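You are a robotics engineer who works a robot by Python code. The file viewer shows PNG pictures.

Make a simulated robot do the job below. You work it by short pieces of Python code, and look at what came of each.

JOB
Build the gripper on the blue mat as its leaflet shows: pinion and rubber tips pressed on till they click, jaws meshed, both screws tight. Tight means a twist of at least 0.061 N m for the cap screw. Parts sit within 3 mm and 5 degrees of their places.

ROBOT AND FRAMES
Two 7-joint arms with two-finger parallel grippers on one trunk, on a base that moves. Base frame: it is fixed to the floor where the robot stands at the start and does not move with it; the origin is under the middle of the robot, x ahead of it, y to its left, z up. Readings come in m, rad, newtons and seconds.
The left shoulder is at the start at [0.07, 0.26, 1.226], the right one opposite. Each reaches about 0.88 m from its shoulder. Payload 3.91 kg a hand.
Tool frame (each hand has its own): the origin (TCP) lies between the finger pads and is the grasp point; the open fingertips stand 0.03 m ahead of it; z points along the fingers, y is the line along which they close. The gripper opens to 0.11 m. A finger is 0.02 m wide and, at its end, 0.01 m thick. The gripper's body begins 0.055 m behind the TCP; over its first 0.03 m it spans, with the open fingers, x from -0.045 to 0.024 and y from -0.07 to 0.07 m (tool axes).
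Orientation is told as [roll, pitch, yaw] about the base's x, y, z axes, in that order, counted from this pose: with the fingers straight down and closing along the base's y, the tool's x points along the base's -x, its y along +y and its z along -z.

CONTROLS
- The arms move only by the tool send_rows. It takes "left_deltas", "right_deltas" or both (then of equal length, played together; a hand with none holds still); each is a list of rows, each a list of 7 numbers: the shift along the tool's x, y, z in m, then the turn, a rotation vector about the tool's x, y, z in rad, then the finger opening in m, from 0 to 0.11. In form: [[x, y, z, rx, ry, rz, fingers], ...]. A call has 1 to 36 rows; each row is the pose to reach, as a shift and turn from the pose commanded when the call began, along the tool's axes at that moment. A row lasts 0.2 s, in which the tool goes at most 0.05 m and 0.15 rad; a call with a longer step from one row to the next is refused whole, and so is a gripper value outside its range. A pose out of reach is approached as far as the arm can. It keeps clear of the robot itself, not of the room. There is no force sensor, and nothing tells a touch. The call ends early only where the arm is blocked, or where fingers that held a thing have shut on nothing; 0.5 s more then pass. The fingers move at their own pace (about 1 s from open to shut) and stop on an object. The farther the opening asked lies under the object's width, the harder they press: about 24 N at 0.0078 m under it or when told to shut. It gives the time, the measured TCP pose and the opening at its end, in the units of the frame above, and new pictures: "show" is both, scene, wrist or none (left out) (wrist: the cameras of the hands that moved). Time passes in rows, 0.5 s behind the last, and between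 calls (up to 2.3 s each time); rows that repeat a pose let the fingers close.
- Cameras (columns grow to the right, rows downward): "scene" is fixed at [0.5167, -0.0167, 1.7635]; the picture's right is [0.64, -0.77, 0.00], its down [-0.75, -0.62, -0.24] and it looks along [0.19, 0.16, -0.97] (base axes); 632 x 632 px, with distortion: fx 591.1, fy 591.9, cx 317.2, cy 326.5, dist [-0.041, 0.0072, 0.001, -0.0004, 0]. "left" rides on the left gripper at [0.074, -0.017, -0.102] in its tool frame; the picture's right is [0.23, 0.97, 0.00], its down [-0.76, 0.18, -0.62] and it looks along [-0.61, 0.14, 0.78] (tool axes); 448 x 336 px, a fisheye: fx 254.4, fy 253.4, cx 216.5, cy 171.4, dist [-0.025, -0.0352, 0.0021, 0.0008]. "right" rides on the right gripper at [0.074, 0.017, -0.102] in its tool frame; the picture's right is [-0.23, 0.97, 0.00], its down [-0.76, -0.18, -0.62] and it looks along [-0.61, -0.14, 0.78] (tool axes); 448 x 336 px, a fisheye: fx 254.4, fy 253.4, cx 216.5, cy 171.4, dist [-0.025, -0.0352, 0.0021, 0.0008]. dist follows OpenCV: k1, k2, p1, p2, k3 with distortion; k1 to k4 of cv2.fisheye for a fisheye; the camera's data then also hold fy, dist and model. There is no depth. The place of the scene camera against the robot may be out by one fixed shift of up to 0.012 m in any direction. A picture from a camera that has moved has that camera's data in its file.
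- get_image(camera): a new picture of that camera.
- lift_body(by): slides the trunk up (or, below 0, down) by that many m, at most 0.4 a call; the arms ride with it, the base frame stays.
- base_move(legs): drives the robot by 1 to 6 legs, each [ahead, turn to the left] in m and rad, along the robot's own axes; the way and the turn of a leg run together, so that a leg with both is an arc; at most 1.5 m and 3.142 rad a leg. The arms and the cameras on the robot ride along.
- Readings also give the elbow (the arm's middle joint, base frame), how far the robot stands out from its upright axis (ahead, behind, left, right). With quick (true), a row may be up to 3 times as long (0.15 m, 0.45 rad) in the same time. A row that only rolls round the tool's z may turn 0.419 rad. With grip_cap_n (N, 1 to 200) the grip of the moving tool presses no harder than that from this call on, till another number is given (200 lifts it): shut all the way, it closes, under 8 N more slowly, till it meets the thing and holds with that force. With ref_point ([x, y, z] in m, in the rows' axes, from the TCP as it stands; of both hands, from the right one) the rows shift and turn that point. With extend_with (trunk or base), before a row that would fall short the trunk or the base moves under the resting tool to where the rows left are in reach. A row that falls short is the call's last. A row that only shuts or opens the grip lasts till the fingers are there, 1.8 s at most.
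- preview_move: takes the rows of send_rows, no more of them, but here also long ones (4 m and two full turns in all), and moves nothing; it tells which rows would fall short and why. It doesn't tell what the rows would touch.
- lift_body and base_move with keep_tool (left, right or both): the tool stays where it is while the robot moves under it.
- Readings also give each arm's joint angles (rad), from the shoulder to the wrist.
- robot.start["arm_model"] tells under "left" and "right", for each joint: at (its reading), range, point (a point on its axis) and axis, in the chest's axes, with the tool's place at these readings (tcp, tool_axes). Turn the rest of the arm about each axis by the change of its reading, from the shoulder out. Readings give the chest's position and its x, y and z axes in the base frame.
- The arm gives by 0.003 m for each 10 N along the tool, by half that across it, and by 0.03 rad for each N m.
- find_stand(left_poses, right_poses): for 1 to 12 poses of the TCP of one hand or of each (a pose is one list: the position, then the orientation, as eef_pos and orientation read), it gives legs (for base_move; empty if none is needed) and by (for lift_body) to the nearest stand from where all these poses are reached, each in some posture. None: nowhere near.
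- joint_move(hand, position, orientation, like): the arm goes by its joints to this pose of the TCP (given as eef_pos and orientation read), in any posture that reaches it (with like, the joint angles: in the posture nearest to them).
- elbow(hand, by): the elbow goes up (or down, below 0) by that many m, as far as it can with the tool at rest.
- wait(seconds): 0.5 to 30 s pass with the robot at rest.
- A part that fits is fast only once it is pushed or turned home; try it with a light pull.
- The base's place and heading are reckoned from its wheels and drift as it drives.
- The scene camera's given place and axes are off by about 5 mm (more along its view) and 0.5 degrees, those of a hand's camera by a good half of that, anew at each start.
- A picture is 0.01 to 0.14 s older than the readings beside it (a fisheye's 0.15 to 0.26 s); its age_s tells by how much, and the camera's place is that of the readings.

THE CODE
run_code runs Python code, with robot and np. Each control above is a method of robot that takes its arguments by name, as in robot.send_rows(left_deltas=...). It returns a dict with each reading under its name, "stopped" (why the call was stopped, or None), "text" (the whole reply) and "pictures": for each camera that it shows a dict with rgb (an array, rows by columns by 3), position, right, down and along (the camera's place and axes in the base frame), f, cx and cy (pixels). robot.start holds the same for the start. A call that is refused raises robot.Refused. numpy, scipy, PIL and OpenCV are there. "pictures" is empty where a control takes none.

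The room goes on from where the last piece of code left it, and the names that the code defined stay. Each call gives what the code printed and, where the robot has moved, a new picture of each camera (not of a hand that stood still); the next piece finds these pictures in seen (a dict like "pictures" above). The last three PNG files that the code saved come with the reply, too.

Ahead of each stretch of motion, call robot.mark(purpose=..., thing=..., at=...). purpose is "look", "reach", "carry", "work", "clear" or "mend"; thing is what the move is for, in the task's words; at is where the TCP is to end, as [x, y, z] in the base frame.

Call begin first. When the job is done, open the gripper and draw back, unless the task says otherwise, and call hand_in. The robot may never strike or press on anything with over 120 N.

Request:
begin()

```text
The code runs in /workdir/runs/start0.
t: 0.0
left_eef_pos: [0.5401, 0.2498, 1.0995]
left_orientation: [0.0, 0.0, 0.0]
left_finger_gap: 0.1098
left_joint angles: [2.046, 0.532, -1.885, 1.695, -1.461, 0.394, 2.691]
left_elbow: [0.3765, 0.4292, 1.3749]
right_eef_pos: [0.3673, -0.122, 1.0864]
right_orientation: [-0.001, -0.001, -0.002]
right_finger_gap: 0.1099
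right_joint angles: [1.939, 0.342, -1.494, 2.349, -1.459, 0.386, -2.67]
right_elbow: [0.4113, -0.3588, 1.3584]
trunk travel left (down, up): [-0.736, 0.204]
robot x, y, heading: [0.0022, 0.0006, 0.0]
stands out: [0.591, 0.284, 0.502, 0.427]
chest position: [-0.0001, -0.0004, 1.2246]
chest axes: [[1.0, 0.0, -0.0002], [0.0, 1.0, -0.0001], [0.0002, 0.0001, 1.0]]
at 0 s; pictures: scene, right, left
```

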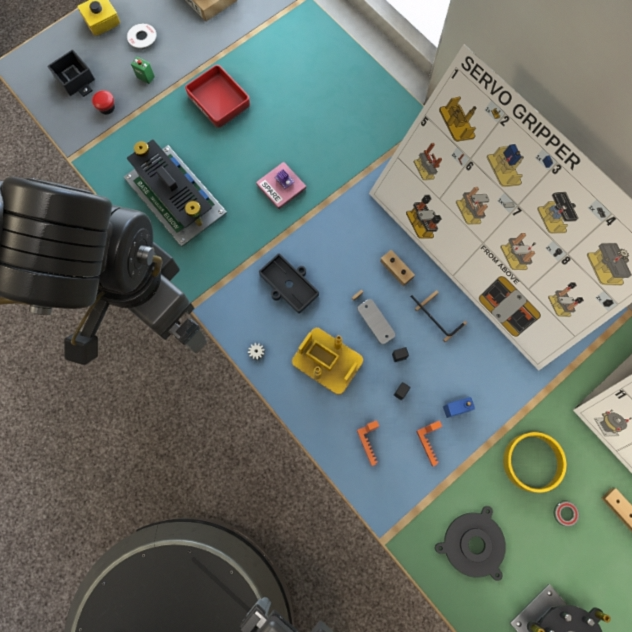

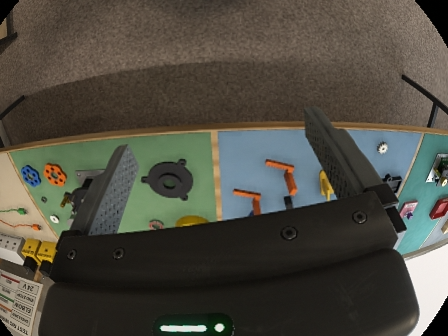

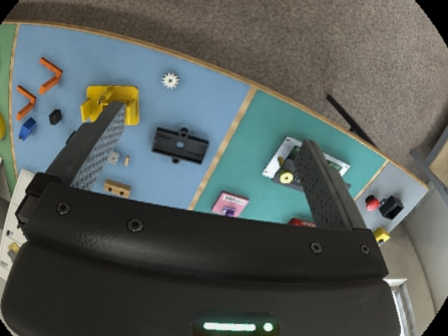

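```python
import cv2, json
from PIL import Image
print(robot.start.keys())
for k,v in robot.start.items():
    if k not in ('pictures',): print(k, v)
p=robot.start['pictures']['scene']
print({k:v for k,v in p.items() if k!='rgb'})
def crop(rgb,x0,y0,x1,y1,s,name):
    im=Image.fromarray(rgb).crop((x0,y0,x1,y1)).resize((int((x1-x0)*s),int((y1-y0)*s)),Image.LANCZOS); im.save(name)
crop(p['rgb'],360,30,632,380,4,'leaf.png')
crop(p['rgb'],230,230,500,480,4,'parts.png')
```

```text
dict_keys(['stopped', 'text', 't', 'left_eef_pos', 'left_orientation', 'left_finger_gap', 'left_joint angles', 'left_elbow', 'right_eef_pos', 'right_orientation', 'right_finger_gap', 'right_joint angles', 'right_elbow', 'trunk travel left (down, up)', 'robot x, y, heading', 'stands out', 'chest position', 'chest axes', 'pictures', 'arm_model'])
stopped None
text t: 0.0
left_eef_pos: [0.5401, 0.2498, 1.0995]
left_orientation: [0.0, 0.0, 0.0]
left_finger_gap: 0.1098
left_joint angles: [2.046, 0.532, -1.885, 1.695, -1.461, 0.394, 2.691]
left_elbow: [0.3765, 0.4292, 1.3749]
right_eef_pos: [0.3673, -0.122, 1.0864]
right_orientation: [-0.001, -0.001, -0.002]
right_finger_gap: 0.1099
right_joint angles: [1.939, 0.342, -1.494, 2.349, -1.459, 0.386, -2.67]
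right_elbow: [0.4113, -0.3588, 1.3584]
trunk travel left (down, up): [-0.736, 0.204]
robot x, y, heading: [0.0022, 0.0006, 0.0]
stands out: [0.591, 0.284, 0.502, 0.427]
chest position: [-0.0001, -0.0004, 1.2246]
chest axes: [[1.0, 0.0, -0.0002], [0.0, 1.0, -0.0001], [0.0002, 0.0001, 1.0]]
t 0.0
left_eef_pos [0.5401, 0.2498, 1.0995]
left_orientation [0.0, 0.0, 0.0]
left_finger_gap 0.1098
left_joint angles [2.046, 0.532, -1.885, 1.695, -1.461, 0.394, 2.691]
left_elbow [0.3765, 0.4292, 1.3749]
right_eef_pos [0.3673, -0.122, 1.0864]
right_orientation [-0.001, -0.001, -0.002]
right_finger_gap 0.1099
right_joint angles [1.939, 0.342, -1.494, 2.349, -1.459, 0.386, -2.67]
right_elbow [0.4113, -0.3588, 1.3584]
trunk travel left (down, up) [-0.736, 0.204]
robot x, y, heading [0.0022, 0.0006, 0.0]
stands out [0.591, 0.284, 0.502, 0.427]
chest position [-0.0001, -0.0004, 1.2246]
chest axes [[1.0, 0.0, -0.0002], [0.0, 1.0, -0.0001], [0.0002, 0.0001, 1.0]]
arm_model {'left': {'at': [2.04518, 0.5318, -1.88408, 1.69454, -1.45997, 0.3941, 2.69112], 'range': [[-1.15192, 2.96706], [-0.40143, 2.56563], [-2.56563, 2.56563], [0.03491, 2.51327], [-1.46608, 1.46608], [-2.00713, 2.00713], [-3.00197, 3.00197]], 'point': [[0.0698, 0.1877, 0.0001], [0.0698, 0.2601, 0.0001], [0.1568, 0.3176, 0.0448], [0.3776, 0.4265, 0.1475], [0.5126, 0.2356, 0.1357], [0.5394, 0.2486, 0.0641], [0.5394, 0.2486, 0.0091]], 'axis': [[0.0, -1.0, -0.0001], [-0.4569, 0.0, 0.8895], [-0.7667, -0.5071, -0.3938], [0.2956, 0.2657, -0.9176], [-0.8312, -0.402, -0.3842], [-0.4353, 0.9003, -0.0001], [-0.0002, 0.0, 1.0]], 'slides': [False, False, False, False, False, False, False], 'tcp': [0.5395, 0.2486, -0.1259], 'tool_axes': [[-1.0, 0.0001, -0.0002], [0.0001, 1.0, 0.0], [0.0002, 0.0, -1.0]]}, 'right': {'at': [1.93924, 0.34243, -1.49487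, 2.34956, -1.45997, 0.38537, -2.67053], 'range': [[-1.15192, 2.96706], [-0.40143, 2.56563], [-2.56563, 2.56563], [0.03491, 2.51327], [-1.46608, 1.46608], [-2.00713, 2.00713], [-3.00197, 3.00197]], 'point': [[0.0698, -0.1879, 0.0001], [0.0698, -0.2602, 0.0001], [0.1695, -0.2983, 0.0386], [0.4111, -0.3582, 0.1344], [0.3406, -0.1352, 0.1224], [0.3665, -0.122, 0.0506], [0.3665, -0.1219, -0.0044]], 'axis': [[0.0, -1.0, -0.0001], [0.3603, 0.0, -0.9328], [0.8787, -0.3358, 0.3394], [-0.3831, -0.0716, 0.921], [0.8256, 0.4206, 0.3761], [-0.4541, 0.8909, 0.0005], [0.0, 0.0005, -1.0]], 'slides': [False, False, False, False, False, False, False], 'tcp': [0.3665, -0.1219, -0.1394], 'tool_axes': [[-1.0, -0.0003, 0.0], [-0.0003, 1.0, 0.0005], [0.0, 0.0005, -1.0]]}}
{'position': array([ 0.5167, -0.0167,  1.7635]), 'right': array([ 0.6393, -0.7689,  0.    ]), 'down': array([-0.7458, -0.6201, -0.2434]), 'along': array([ 0.1872,  0.1556, -0.9699]), 'f': 591.1, 'cx': 317.2, 'cy': 326.5, 'fy': 591.9, 'dist': array([-0.041 ,  0.0072,  0.001 , -0.0004,  0.    ]), 'model': 'radial', 'age_s': 0.038}
at 0 s; pictures: leaf.png, parts.png
```

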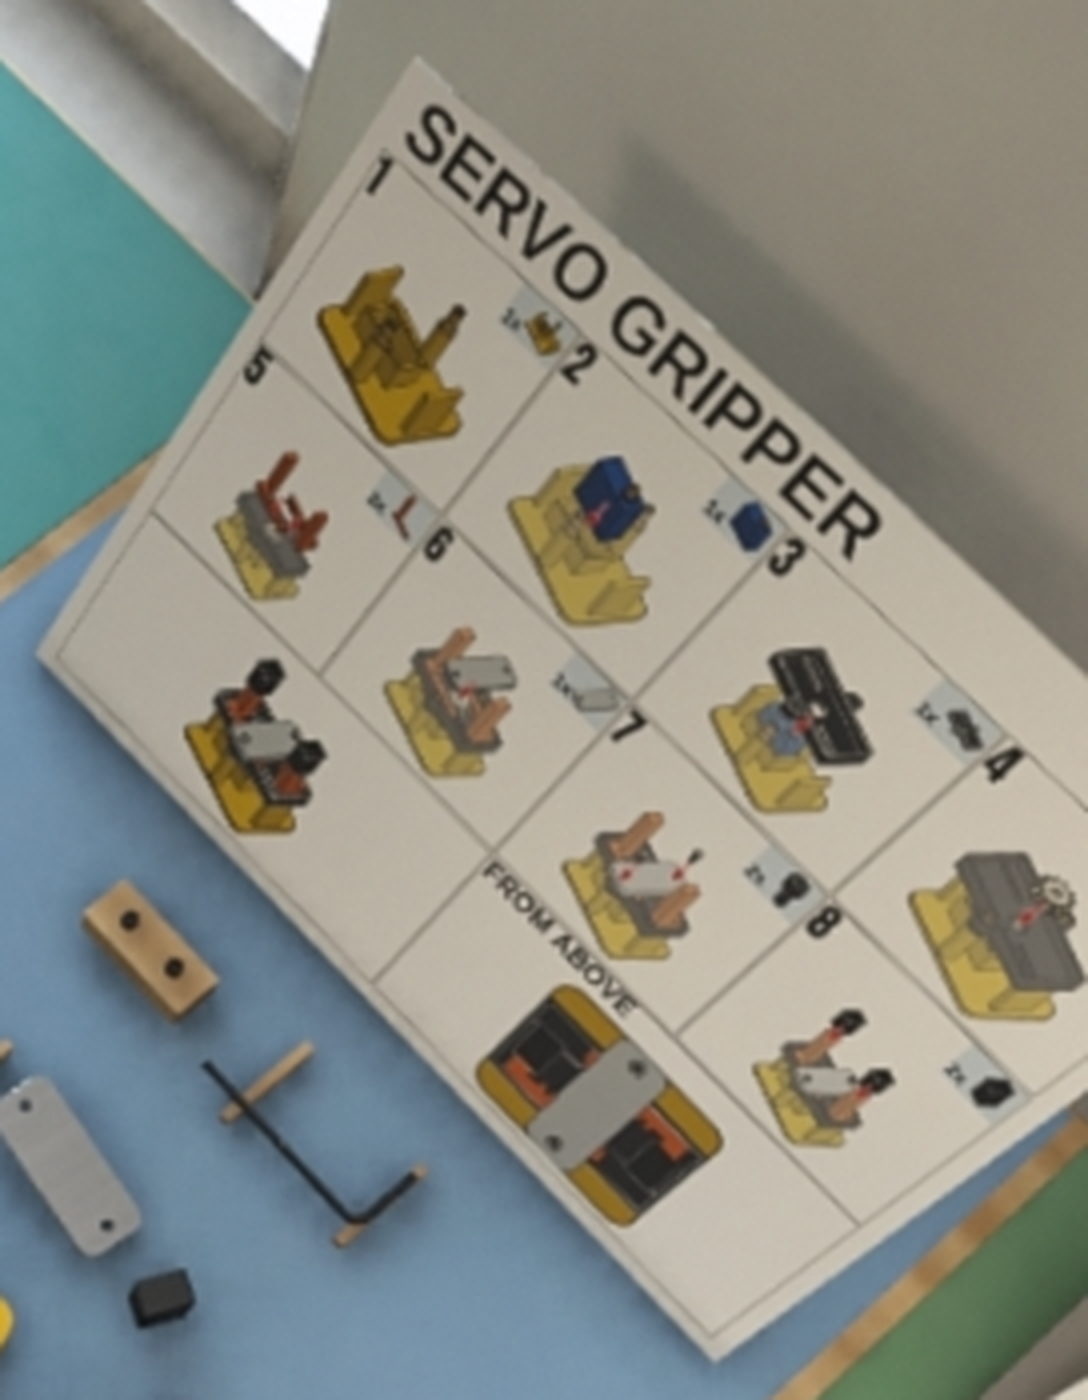

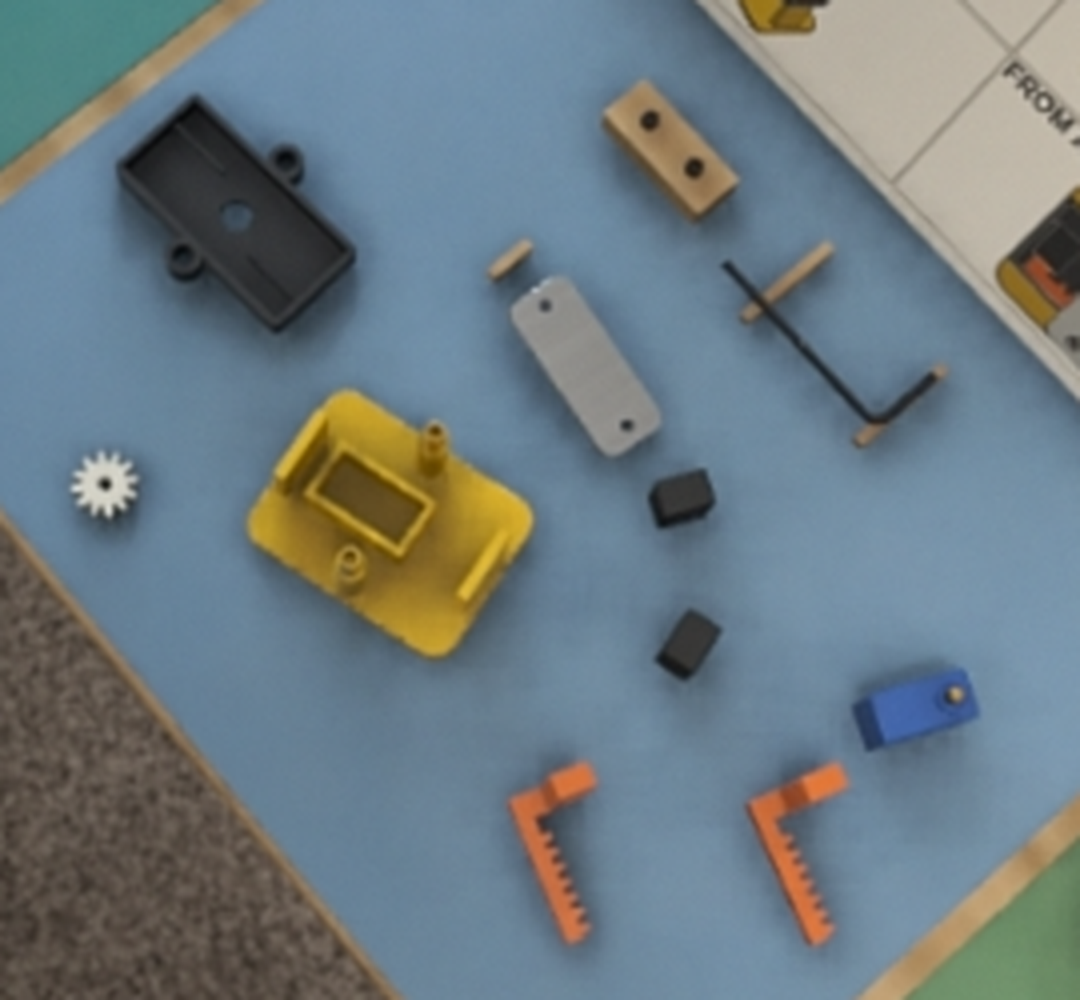

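```python
from scipy.spatial.transform import Rotation as Rot
def ray(p,u,v):
    K=np.array([[p['f'],0,p['cx']],[0,p['fy'],p['cy']],[0,0,1.]])
    pt=np.array([[[u,v]]],float)
    if p['model']=='radial':
        n=cv2.undistortPoints(pt,K,np.array(p['dist'],float))[0,0]
    else:
        n=cv2.fisheye.undistortPoints(pt,K,np.array(p['dist'],float).reshape(4,1))[0,0]
    d=n[0]*np.array(p['right'])+n[1]*np.array(p['down'])+np.array(p['along'])
    return np.array(p['position'],float),d/np.linalg.norm(d)
def atz(p,u,v,z):
    o,d=ray(p,u,v); return o+d*(z-o[2])/d[2]
def proj(p,P):
    P=np.atleast_2d(np.array(P,float))-np.array(p['position'])
    X=P@np.array(p['right']);Y=P@np.array(p['down']);Z=P@np.array(p['along'])
    d=p['dist']
    if p['model']=='radial':
        x=X/Z;y=Y/Z;r2=x*x+y*y
        k=1+d[0]*r2+d[1]*r2**2+d[4]*r2**3
        xd=x*k+2*d[2]*x*y+d[3]*(r2+2*x*x); yd=y*k+d[2]*(r2+2*y*y)+2*d[3]*x*y
    else:
        r=np.hypot(X,Y); th=np.arctan2(r,Z)
        td=th*(1+d[0]*th**2+d[1]*th**4+d[2]*th**6+d[3]*th**8)
        xd=td*X/np.maximum(r,1e-12); yd=td*Y/np.maximum(r,1e-12)
    return np.stack([p['f']*xd+p['cx'],p['fy']*yd+p['cy']],-1)
def tri(obs):
    A=np.zeros((3,3));b=np.zeros(3);R=[]
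    for p,u,v in obs:
        o,d=ray(p,u,v);M=np.eye(3)-np.outer(d,d);A+=M;b+=M@o;R.append((o,M))
    X=np.linalg.solve(A,b)
    return X,[float(np.linalg.norm(M@(X-o))) for o,M in R]
def avg(cam,n=6):
    ps=[robot.get_image(camera=cam)['pictures'][cam] for i in range(n)]
    p=dict(ps[-1]); p['rgb']=np.clip(np.mean([q['rgb'].astype(float) for q in ps],0)+.5,0,255).astype(np.uint8)
    return p
S0=avg('scene',8);L0=avg('left',4);R0=avg('right',4)
src=np.float32([[465,45],[700,262],[539,369],[369,193]])
print(L0['position'],R0['position'])
crop(S0['rgb'],360,30,632,380,4,'leaf.png')
crop(L0['rgb'],0,30,260,220,5,'l.png')
crop(R0['rgb'],210,120,448,230,5,'r.png')
```

```text
[0.4664 0.2327 1.203 ] [ 0.2941 -0.1035  1.1882]
at 0 s; pictures: leaf.png, l.png, r.png
```

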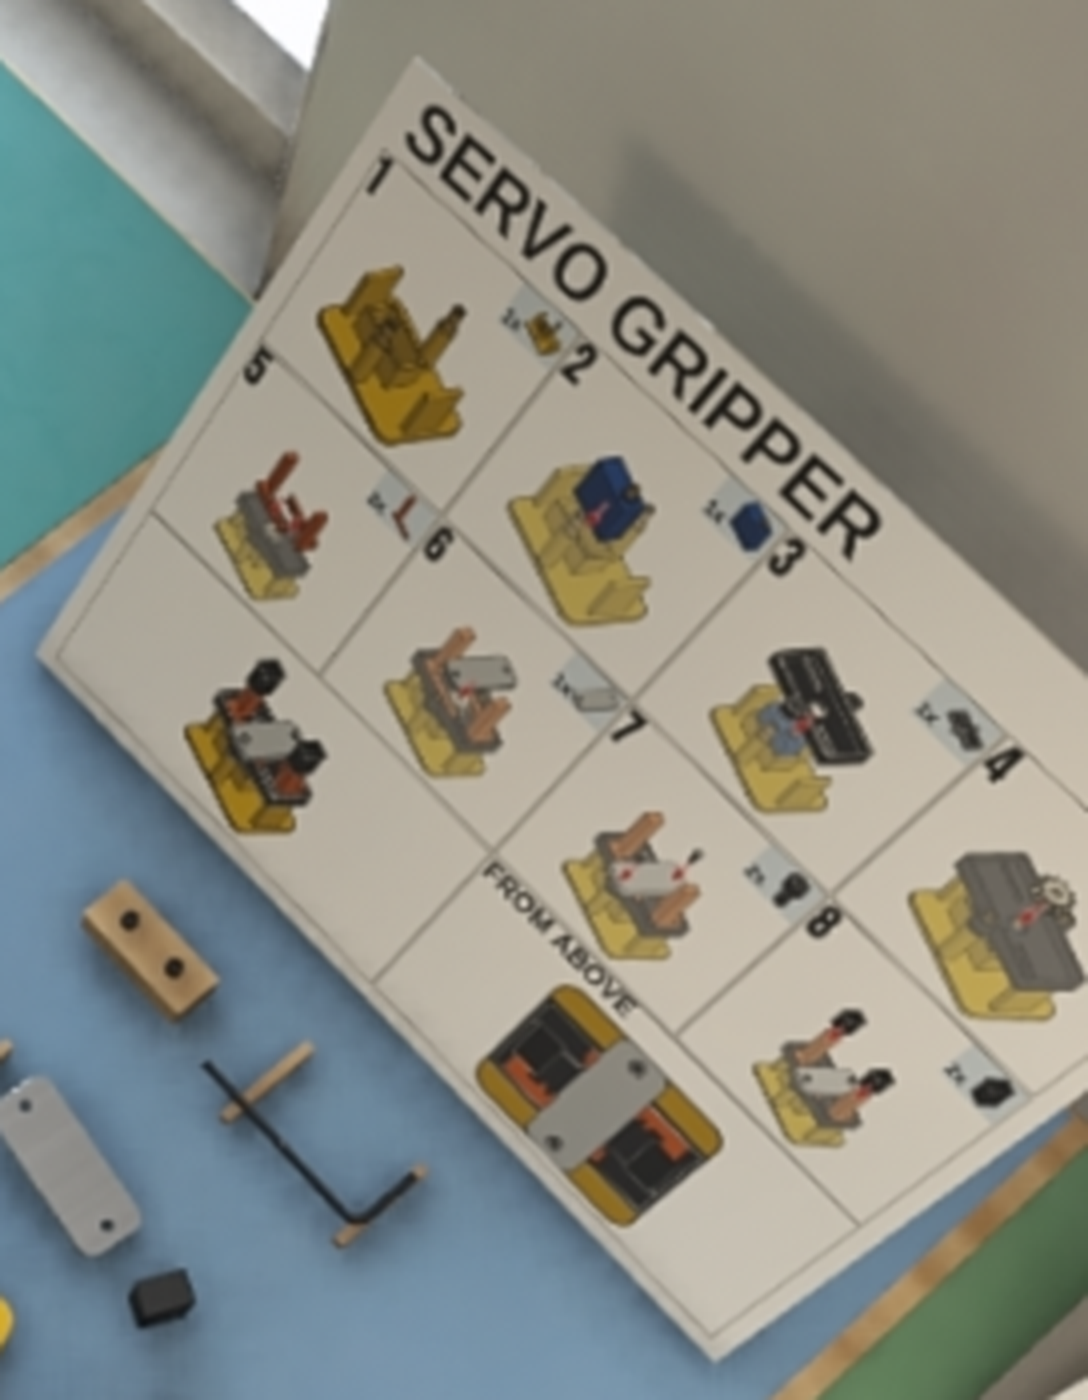

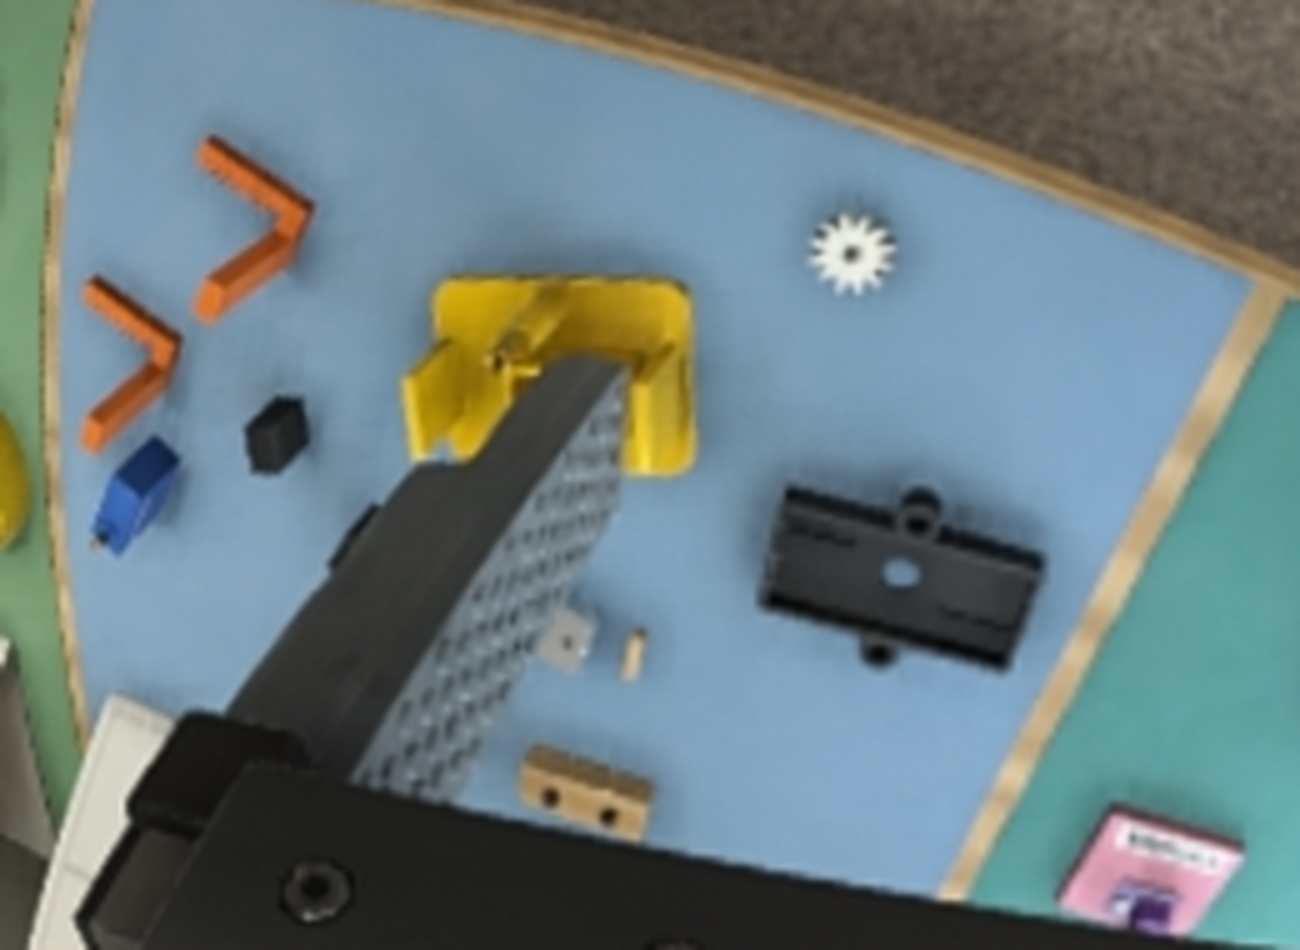

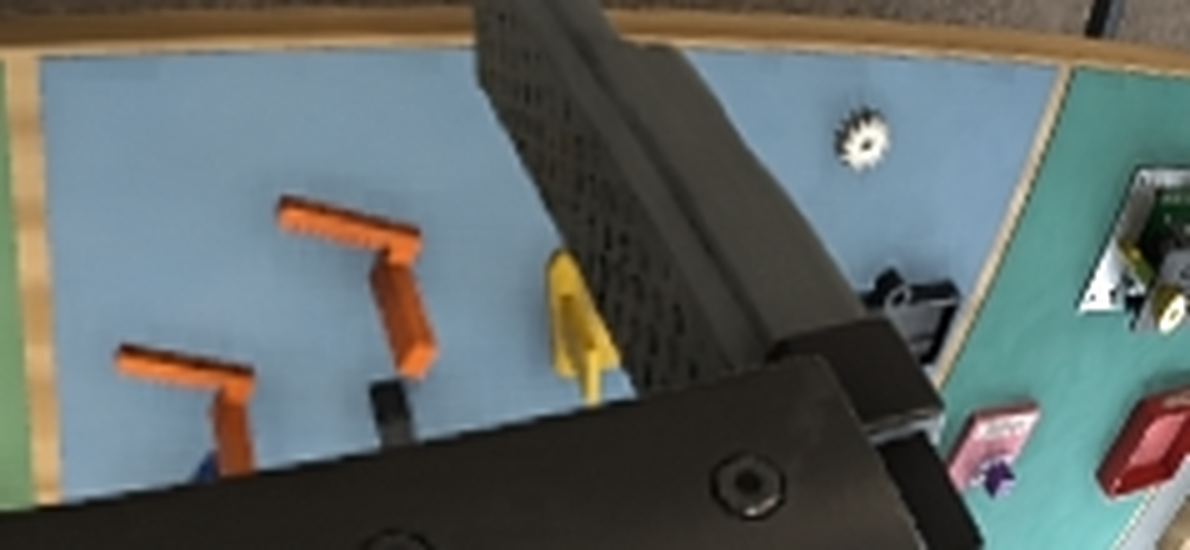

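```python
def cS(X,Y): return (S0,230+X/4-.5,230+Y/4-.5)
def cL(X,Y): return (L0,X/5-.5,30+Y/5-.5)
def cR(X,Y): return (R0,210+X/5-.5,120+Y/5-.5)
np.set_printoptions(precision=4,suppress=True)
print('pinion',tri([cS(105,484),cL(851,254),cR(866,146)]),tri([cL(851,254),cR(866,146)]))
print('hole',tri([cS(236,215),cL(900,572)]))
print('screw',tri([cS(650,120),cL(609,816)]),tri([cS(694,167),cL(550,796)]))
print('cover',tri([cS(545,305),cL(568,642)]))
print('servo shaft',tri([cS(955,692),cL(97,543)]))
print('jaw top',tri([cS(575,778),cL(208,303),cR(417,358)]),tri([cL(208,303),cR(417,358)]))
print('jaw end',tri([cS(577,938),cL(208,150),cR(283,214)]),tri([cL(208,150),cR(283,214)]))
print('post',tri([cS(350,557),cL(500,358)]))
print('mat corner',tri([(S0,193.5,307),cL(1256,280),cR(1062,66)]),tri([cL(1256,280),cR(1062,66)]))
def ortho(p,xc,yc,z,half,res,name=None,grid=0.01,lab=True):
    # top view: up = +x, left=+y
    n=int(2*half/res); jj,ii=np.meshgrid(np.arange(n),np.arange(n))
    P=np.stack([xc+half-(ii+.5)*res,yc+half-(jj+.5)*res,np.full(ii.shape,z)],-1).reshape(-1,3)
    uv=proj(p,P).reshape(n,n,2).astype(np.float32)
    im=cv2.remap(p['rgb'],uv[...,0],uv[...,1],cv2.INTER_CUBIC)
    if grid:
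        ov=im.copy()
        for g in np.arange(np.ceil((xc-half)/grid),(xc+half)/grid):
            i=int((xc+half-g*grid)/res); cv2.line(ov,(0,i),(n,i),(255,255,255),1)
        for g in np.arange(np.ceil((yc-half)/grid),(yc+half)/grid):
            j=int((yc+half-g*grid)/res); cv2.line(ov,(j,0),(j,n),(255,255,255),1)
        im=cv2.addWeighted(im,.8,ov,.2,0)
        for g in np.arange(np.ceil((xc-half)/grid),(xc+half)/grid):
            i=int((xc+half-g*grid)/res); cv2.putText(im,'%.0f'%(g*grid*1000),(2,i+4),0,.4,(255,0,0),1)
        for g in np.arange(np.ceil((yc-half)/grid),(yc+half)/grid):
            j=int((yc+half-g*grid)/res); cv2.putText(im,'%.0f'%(g*grid*1000),(j-12,12),0,.4,(255,0,0),1)
    if name: Image.fromarray(im).save(name)
    return im
# leaflet homography from inner grid points
def und(u,v):
    K=np.array([[S0['f'],0,S0['cx']],[0,S0['fy'],S0['cy']],[0,0,1.]])
    return cv2.undistortPoints(np.array([[[u,v]]],float),K,S0['dist'])[0,0]
pts=[(388,152),(56,656),(713,1335),(1030,1095),(1008,742)]
src=np.float32([und(360+X/4-.5,30+Y/4-.5) for X,Y in [(388,152),(1008,742),(858,1224),(152,512)]])
dst=np.float32([[50,50],[1250,50],[1650,850],[50,850]])
H=cv2.getPerspectiveTransform(dst,src)
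jj,ii=np.meshgrid(np.arange(1700),np.arange(1350))
q=cv2.perspectiveTransform(np.stack([jj,ii],-1).astype(np.float32),H).reshape(-1,2)
P=S0['position']+q[:,:1]*S0['right']+q[:,1:]*S0['down']+S0['along']
uv=proj(S0,P).reshape(1350,1700,2).astype(np.float32)
im=cv2.remap(S0['rgb'],uv[...,0],uv[...,1],cv2.INTER_LANCZOS4)
Image.fromarray(im).save('leafr.png')
```

```text
pinion (array([0.6064, 0.1868, 0.809 ]), [0.002121380676492184, 0.0006116607815221767, 0.0026754905849751646]) (array([0.6081, 0.1865, 0.8072]), [0.001433719137532172, 0.0014337191375322022])
hole (array([0.7287, 0.223 , 0.804 ]), [0.00047244109517118125, 0.00047244109517118835])
screw (array([0.8701, 0.1122, 0.8202]), [0.00034389832006364473, 0.0003438983200636684]) (array([0.865 , 0.0846, 0.8205]), [7.2740421255523396e-06, 7.274042125604731e-06])
cover (array([0.7782, 0.0957, 0.8189]), [0.0003477644579140183, 0.0003477644579142647])
servo shaft (array([ 0.7498, -0.1277,  0.8482]), [0.00012218625285259386, 0.00012218625285259142])
jaw top (array([ 0.6293, -0.0355,  0.8571]), [0.0012724499756636839, 0.0010717042893092872, 0.0010984830377062872]) (array([ 0.6302, -0.0365,  0.8562]), [0.000660946692342299, 0.0006609466923421507])
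jaw end (array([ 0.5883, -0.0749,  0.8069]), [0.0017825660017950014, 0.0014195681325308172, 0.001533959170984029]) (array([ 0.5902, -0.0755,  0.8051]), [0.000777232854623622, 0.0007772328546235315])
post (array([0.6392, 0.0855, 0.8585]), [0.00018666416271941218, 0.00018666416271944568])
mat corner (array([0.593 , 0.3213, 0.7961]), [0.0022729710795122613, 0.0031232353994349884, 0.0010046179623363185]) (array([0.5904, 0.3188, 0.7992]), [0.0015240461206728517, 0.0015240461206727516])
at 0 s; pictures: leafr.png
```

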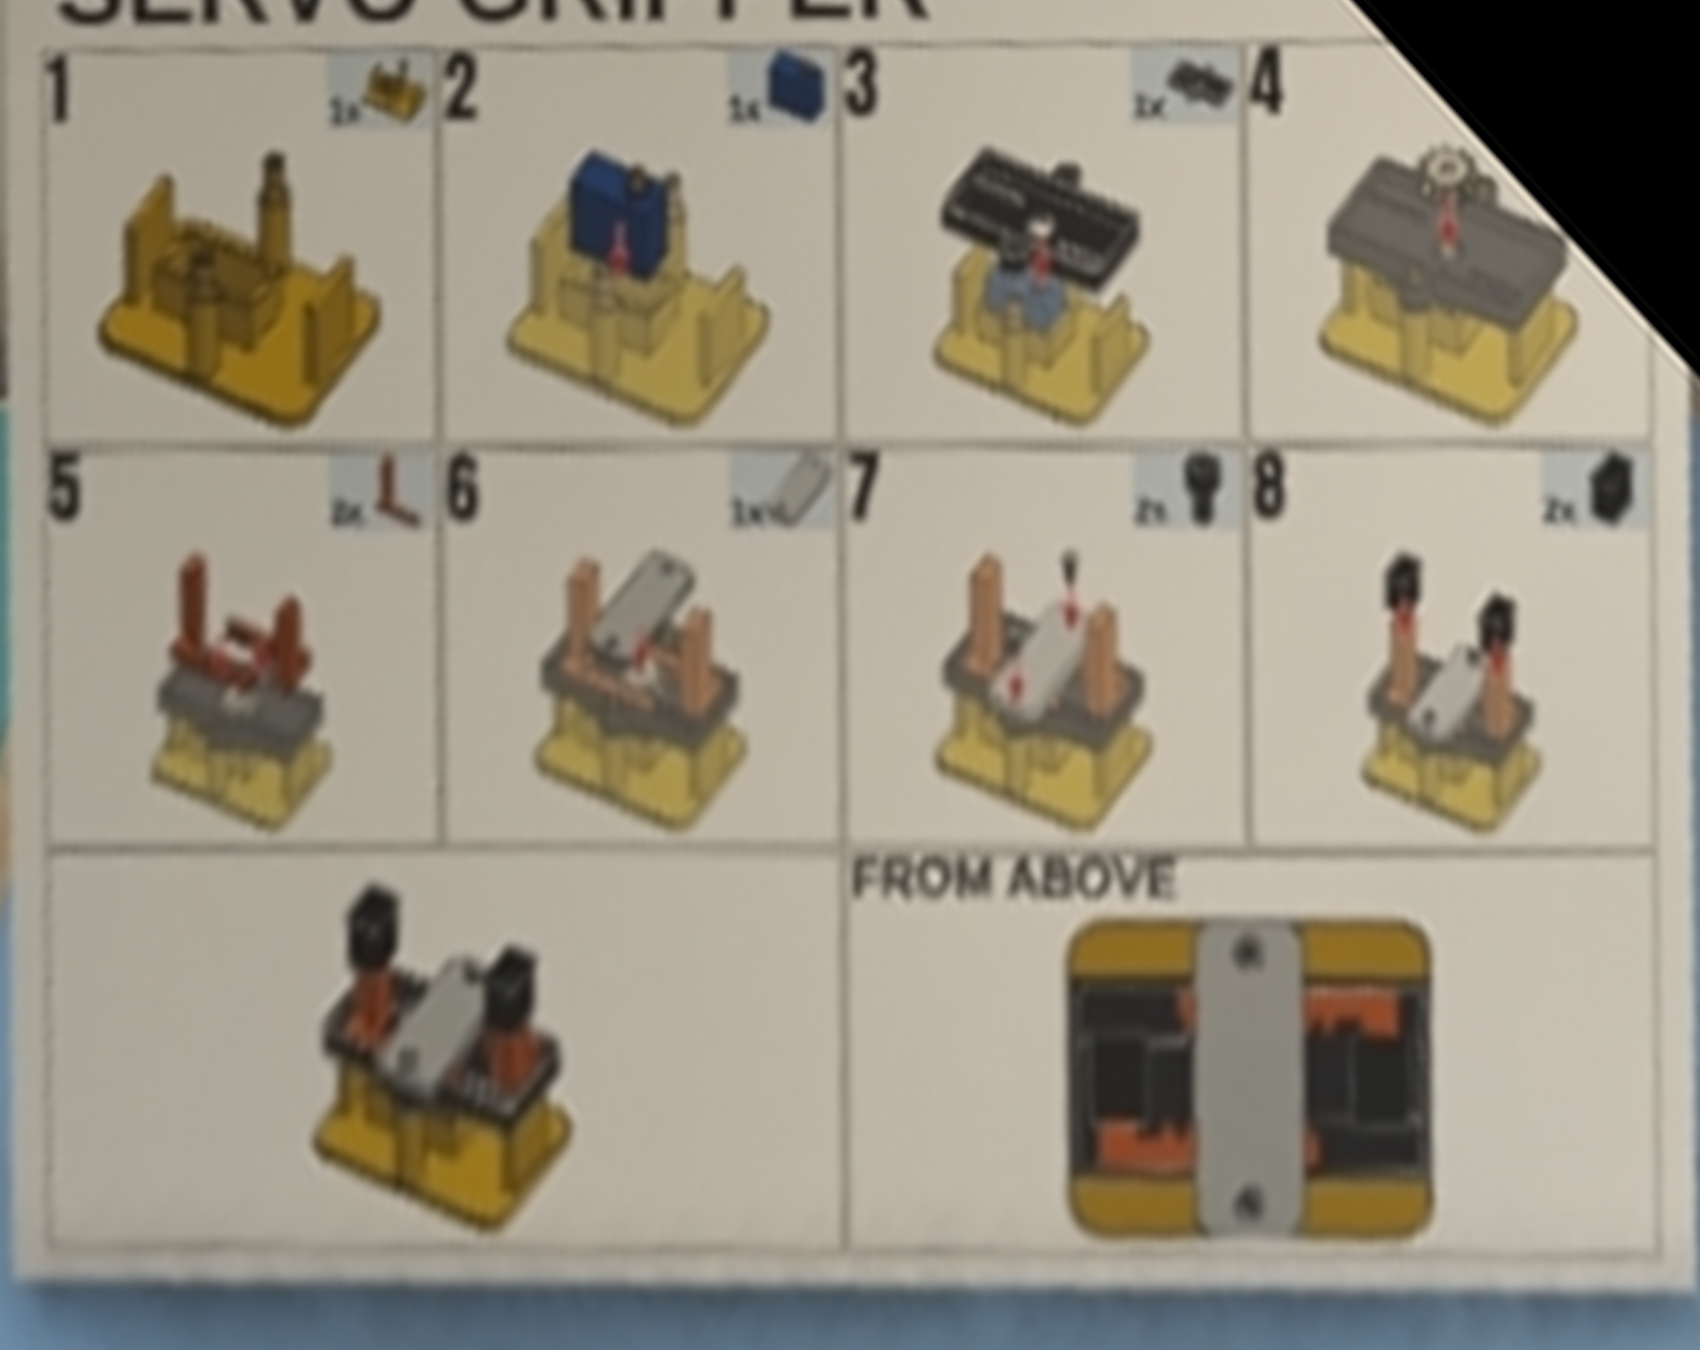

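```python
ortho(S0,0.75,0.07,0.80,0.24,0.0003,'o.png',grid=0.02)
crop(S0['rgb'],282,318,372,402,12,'b.png')
crop(S0['rgb'],345,240,480,370,10,'c.png')
```

```text
at 0 s; pictures: o.png, b.png, c.png
```

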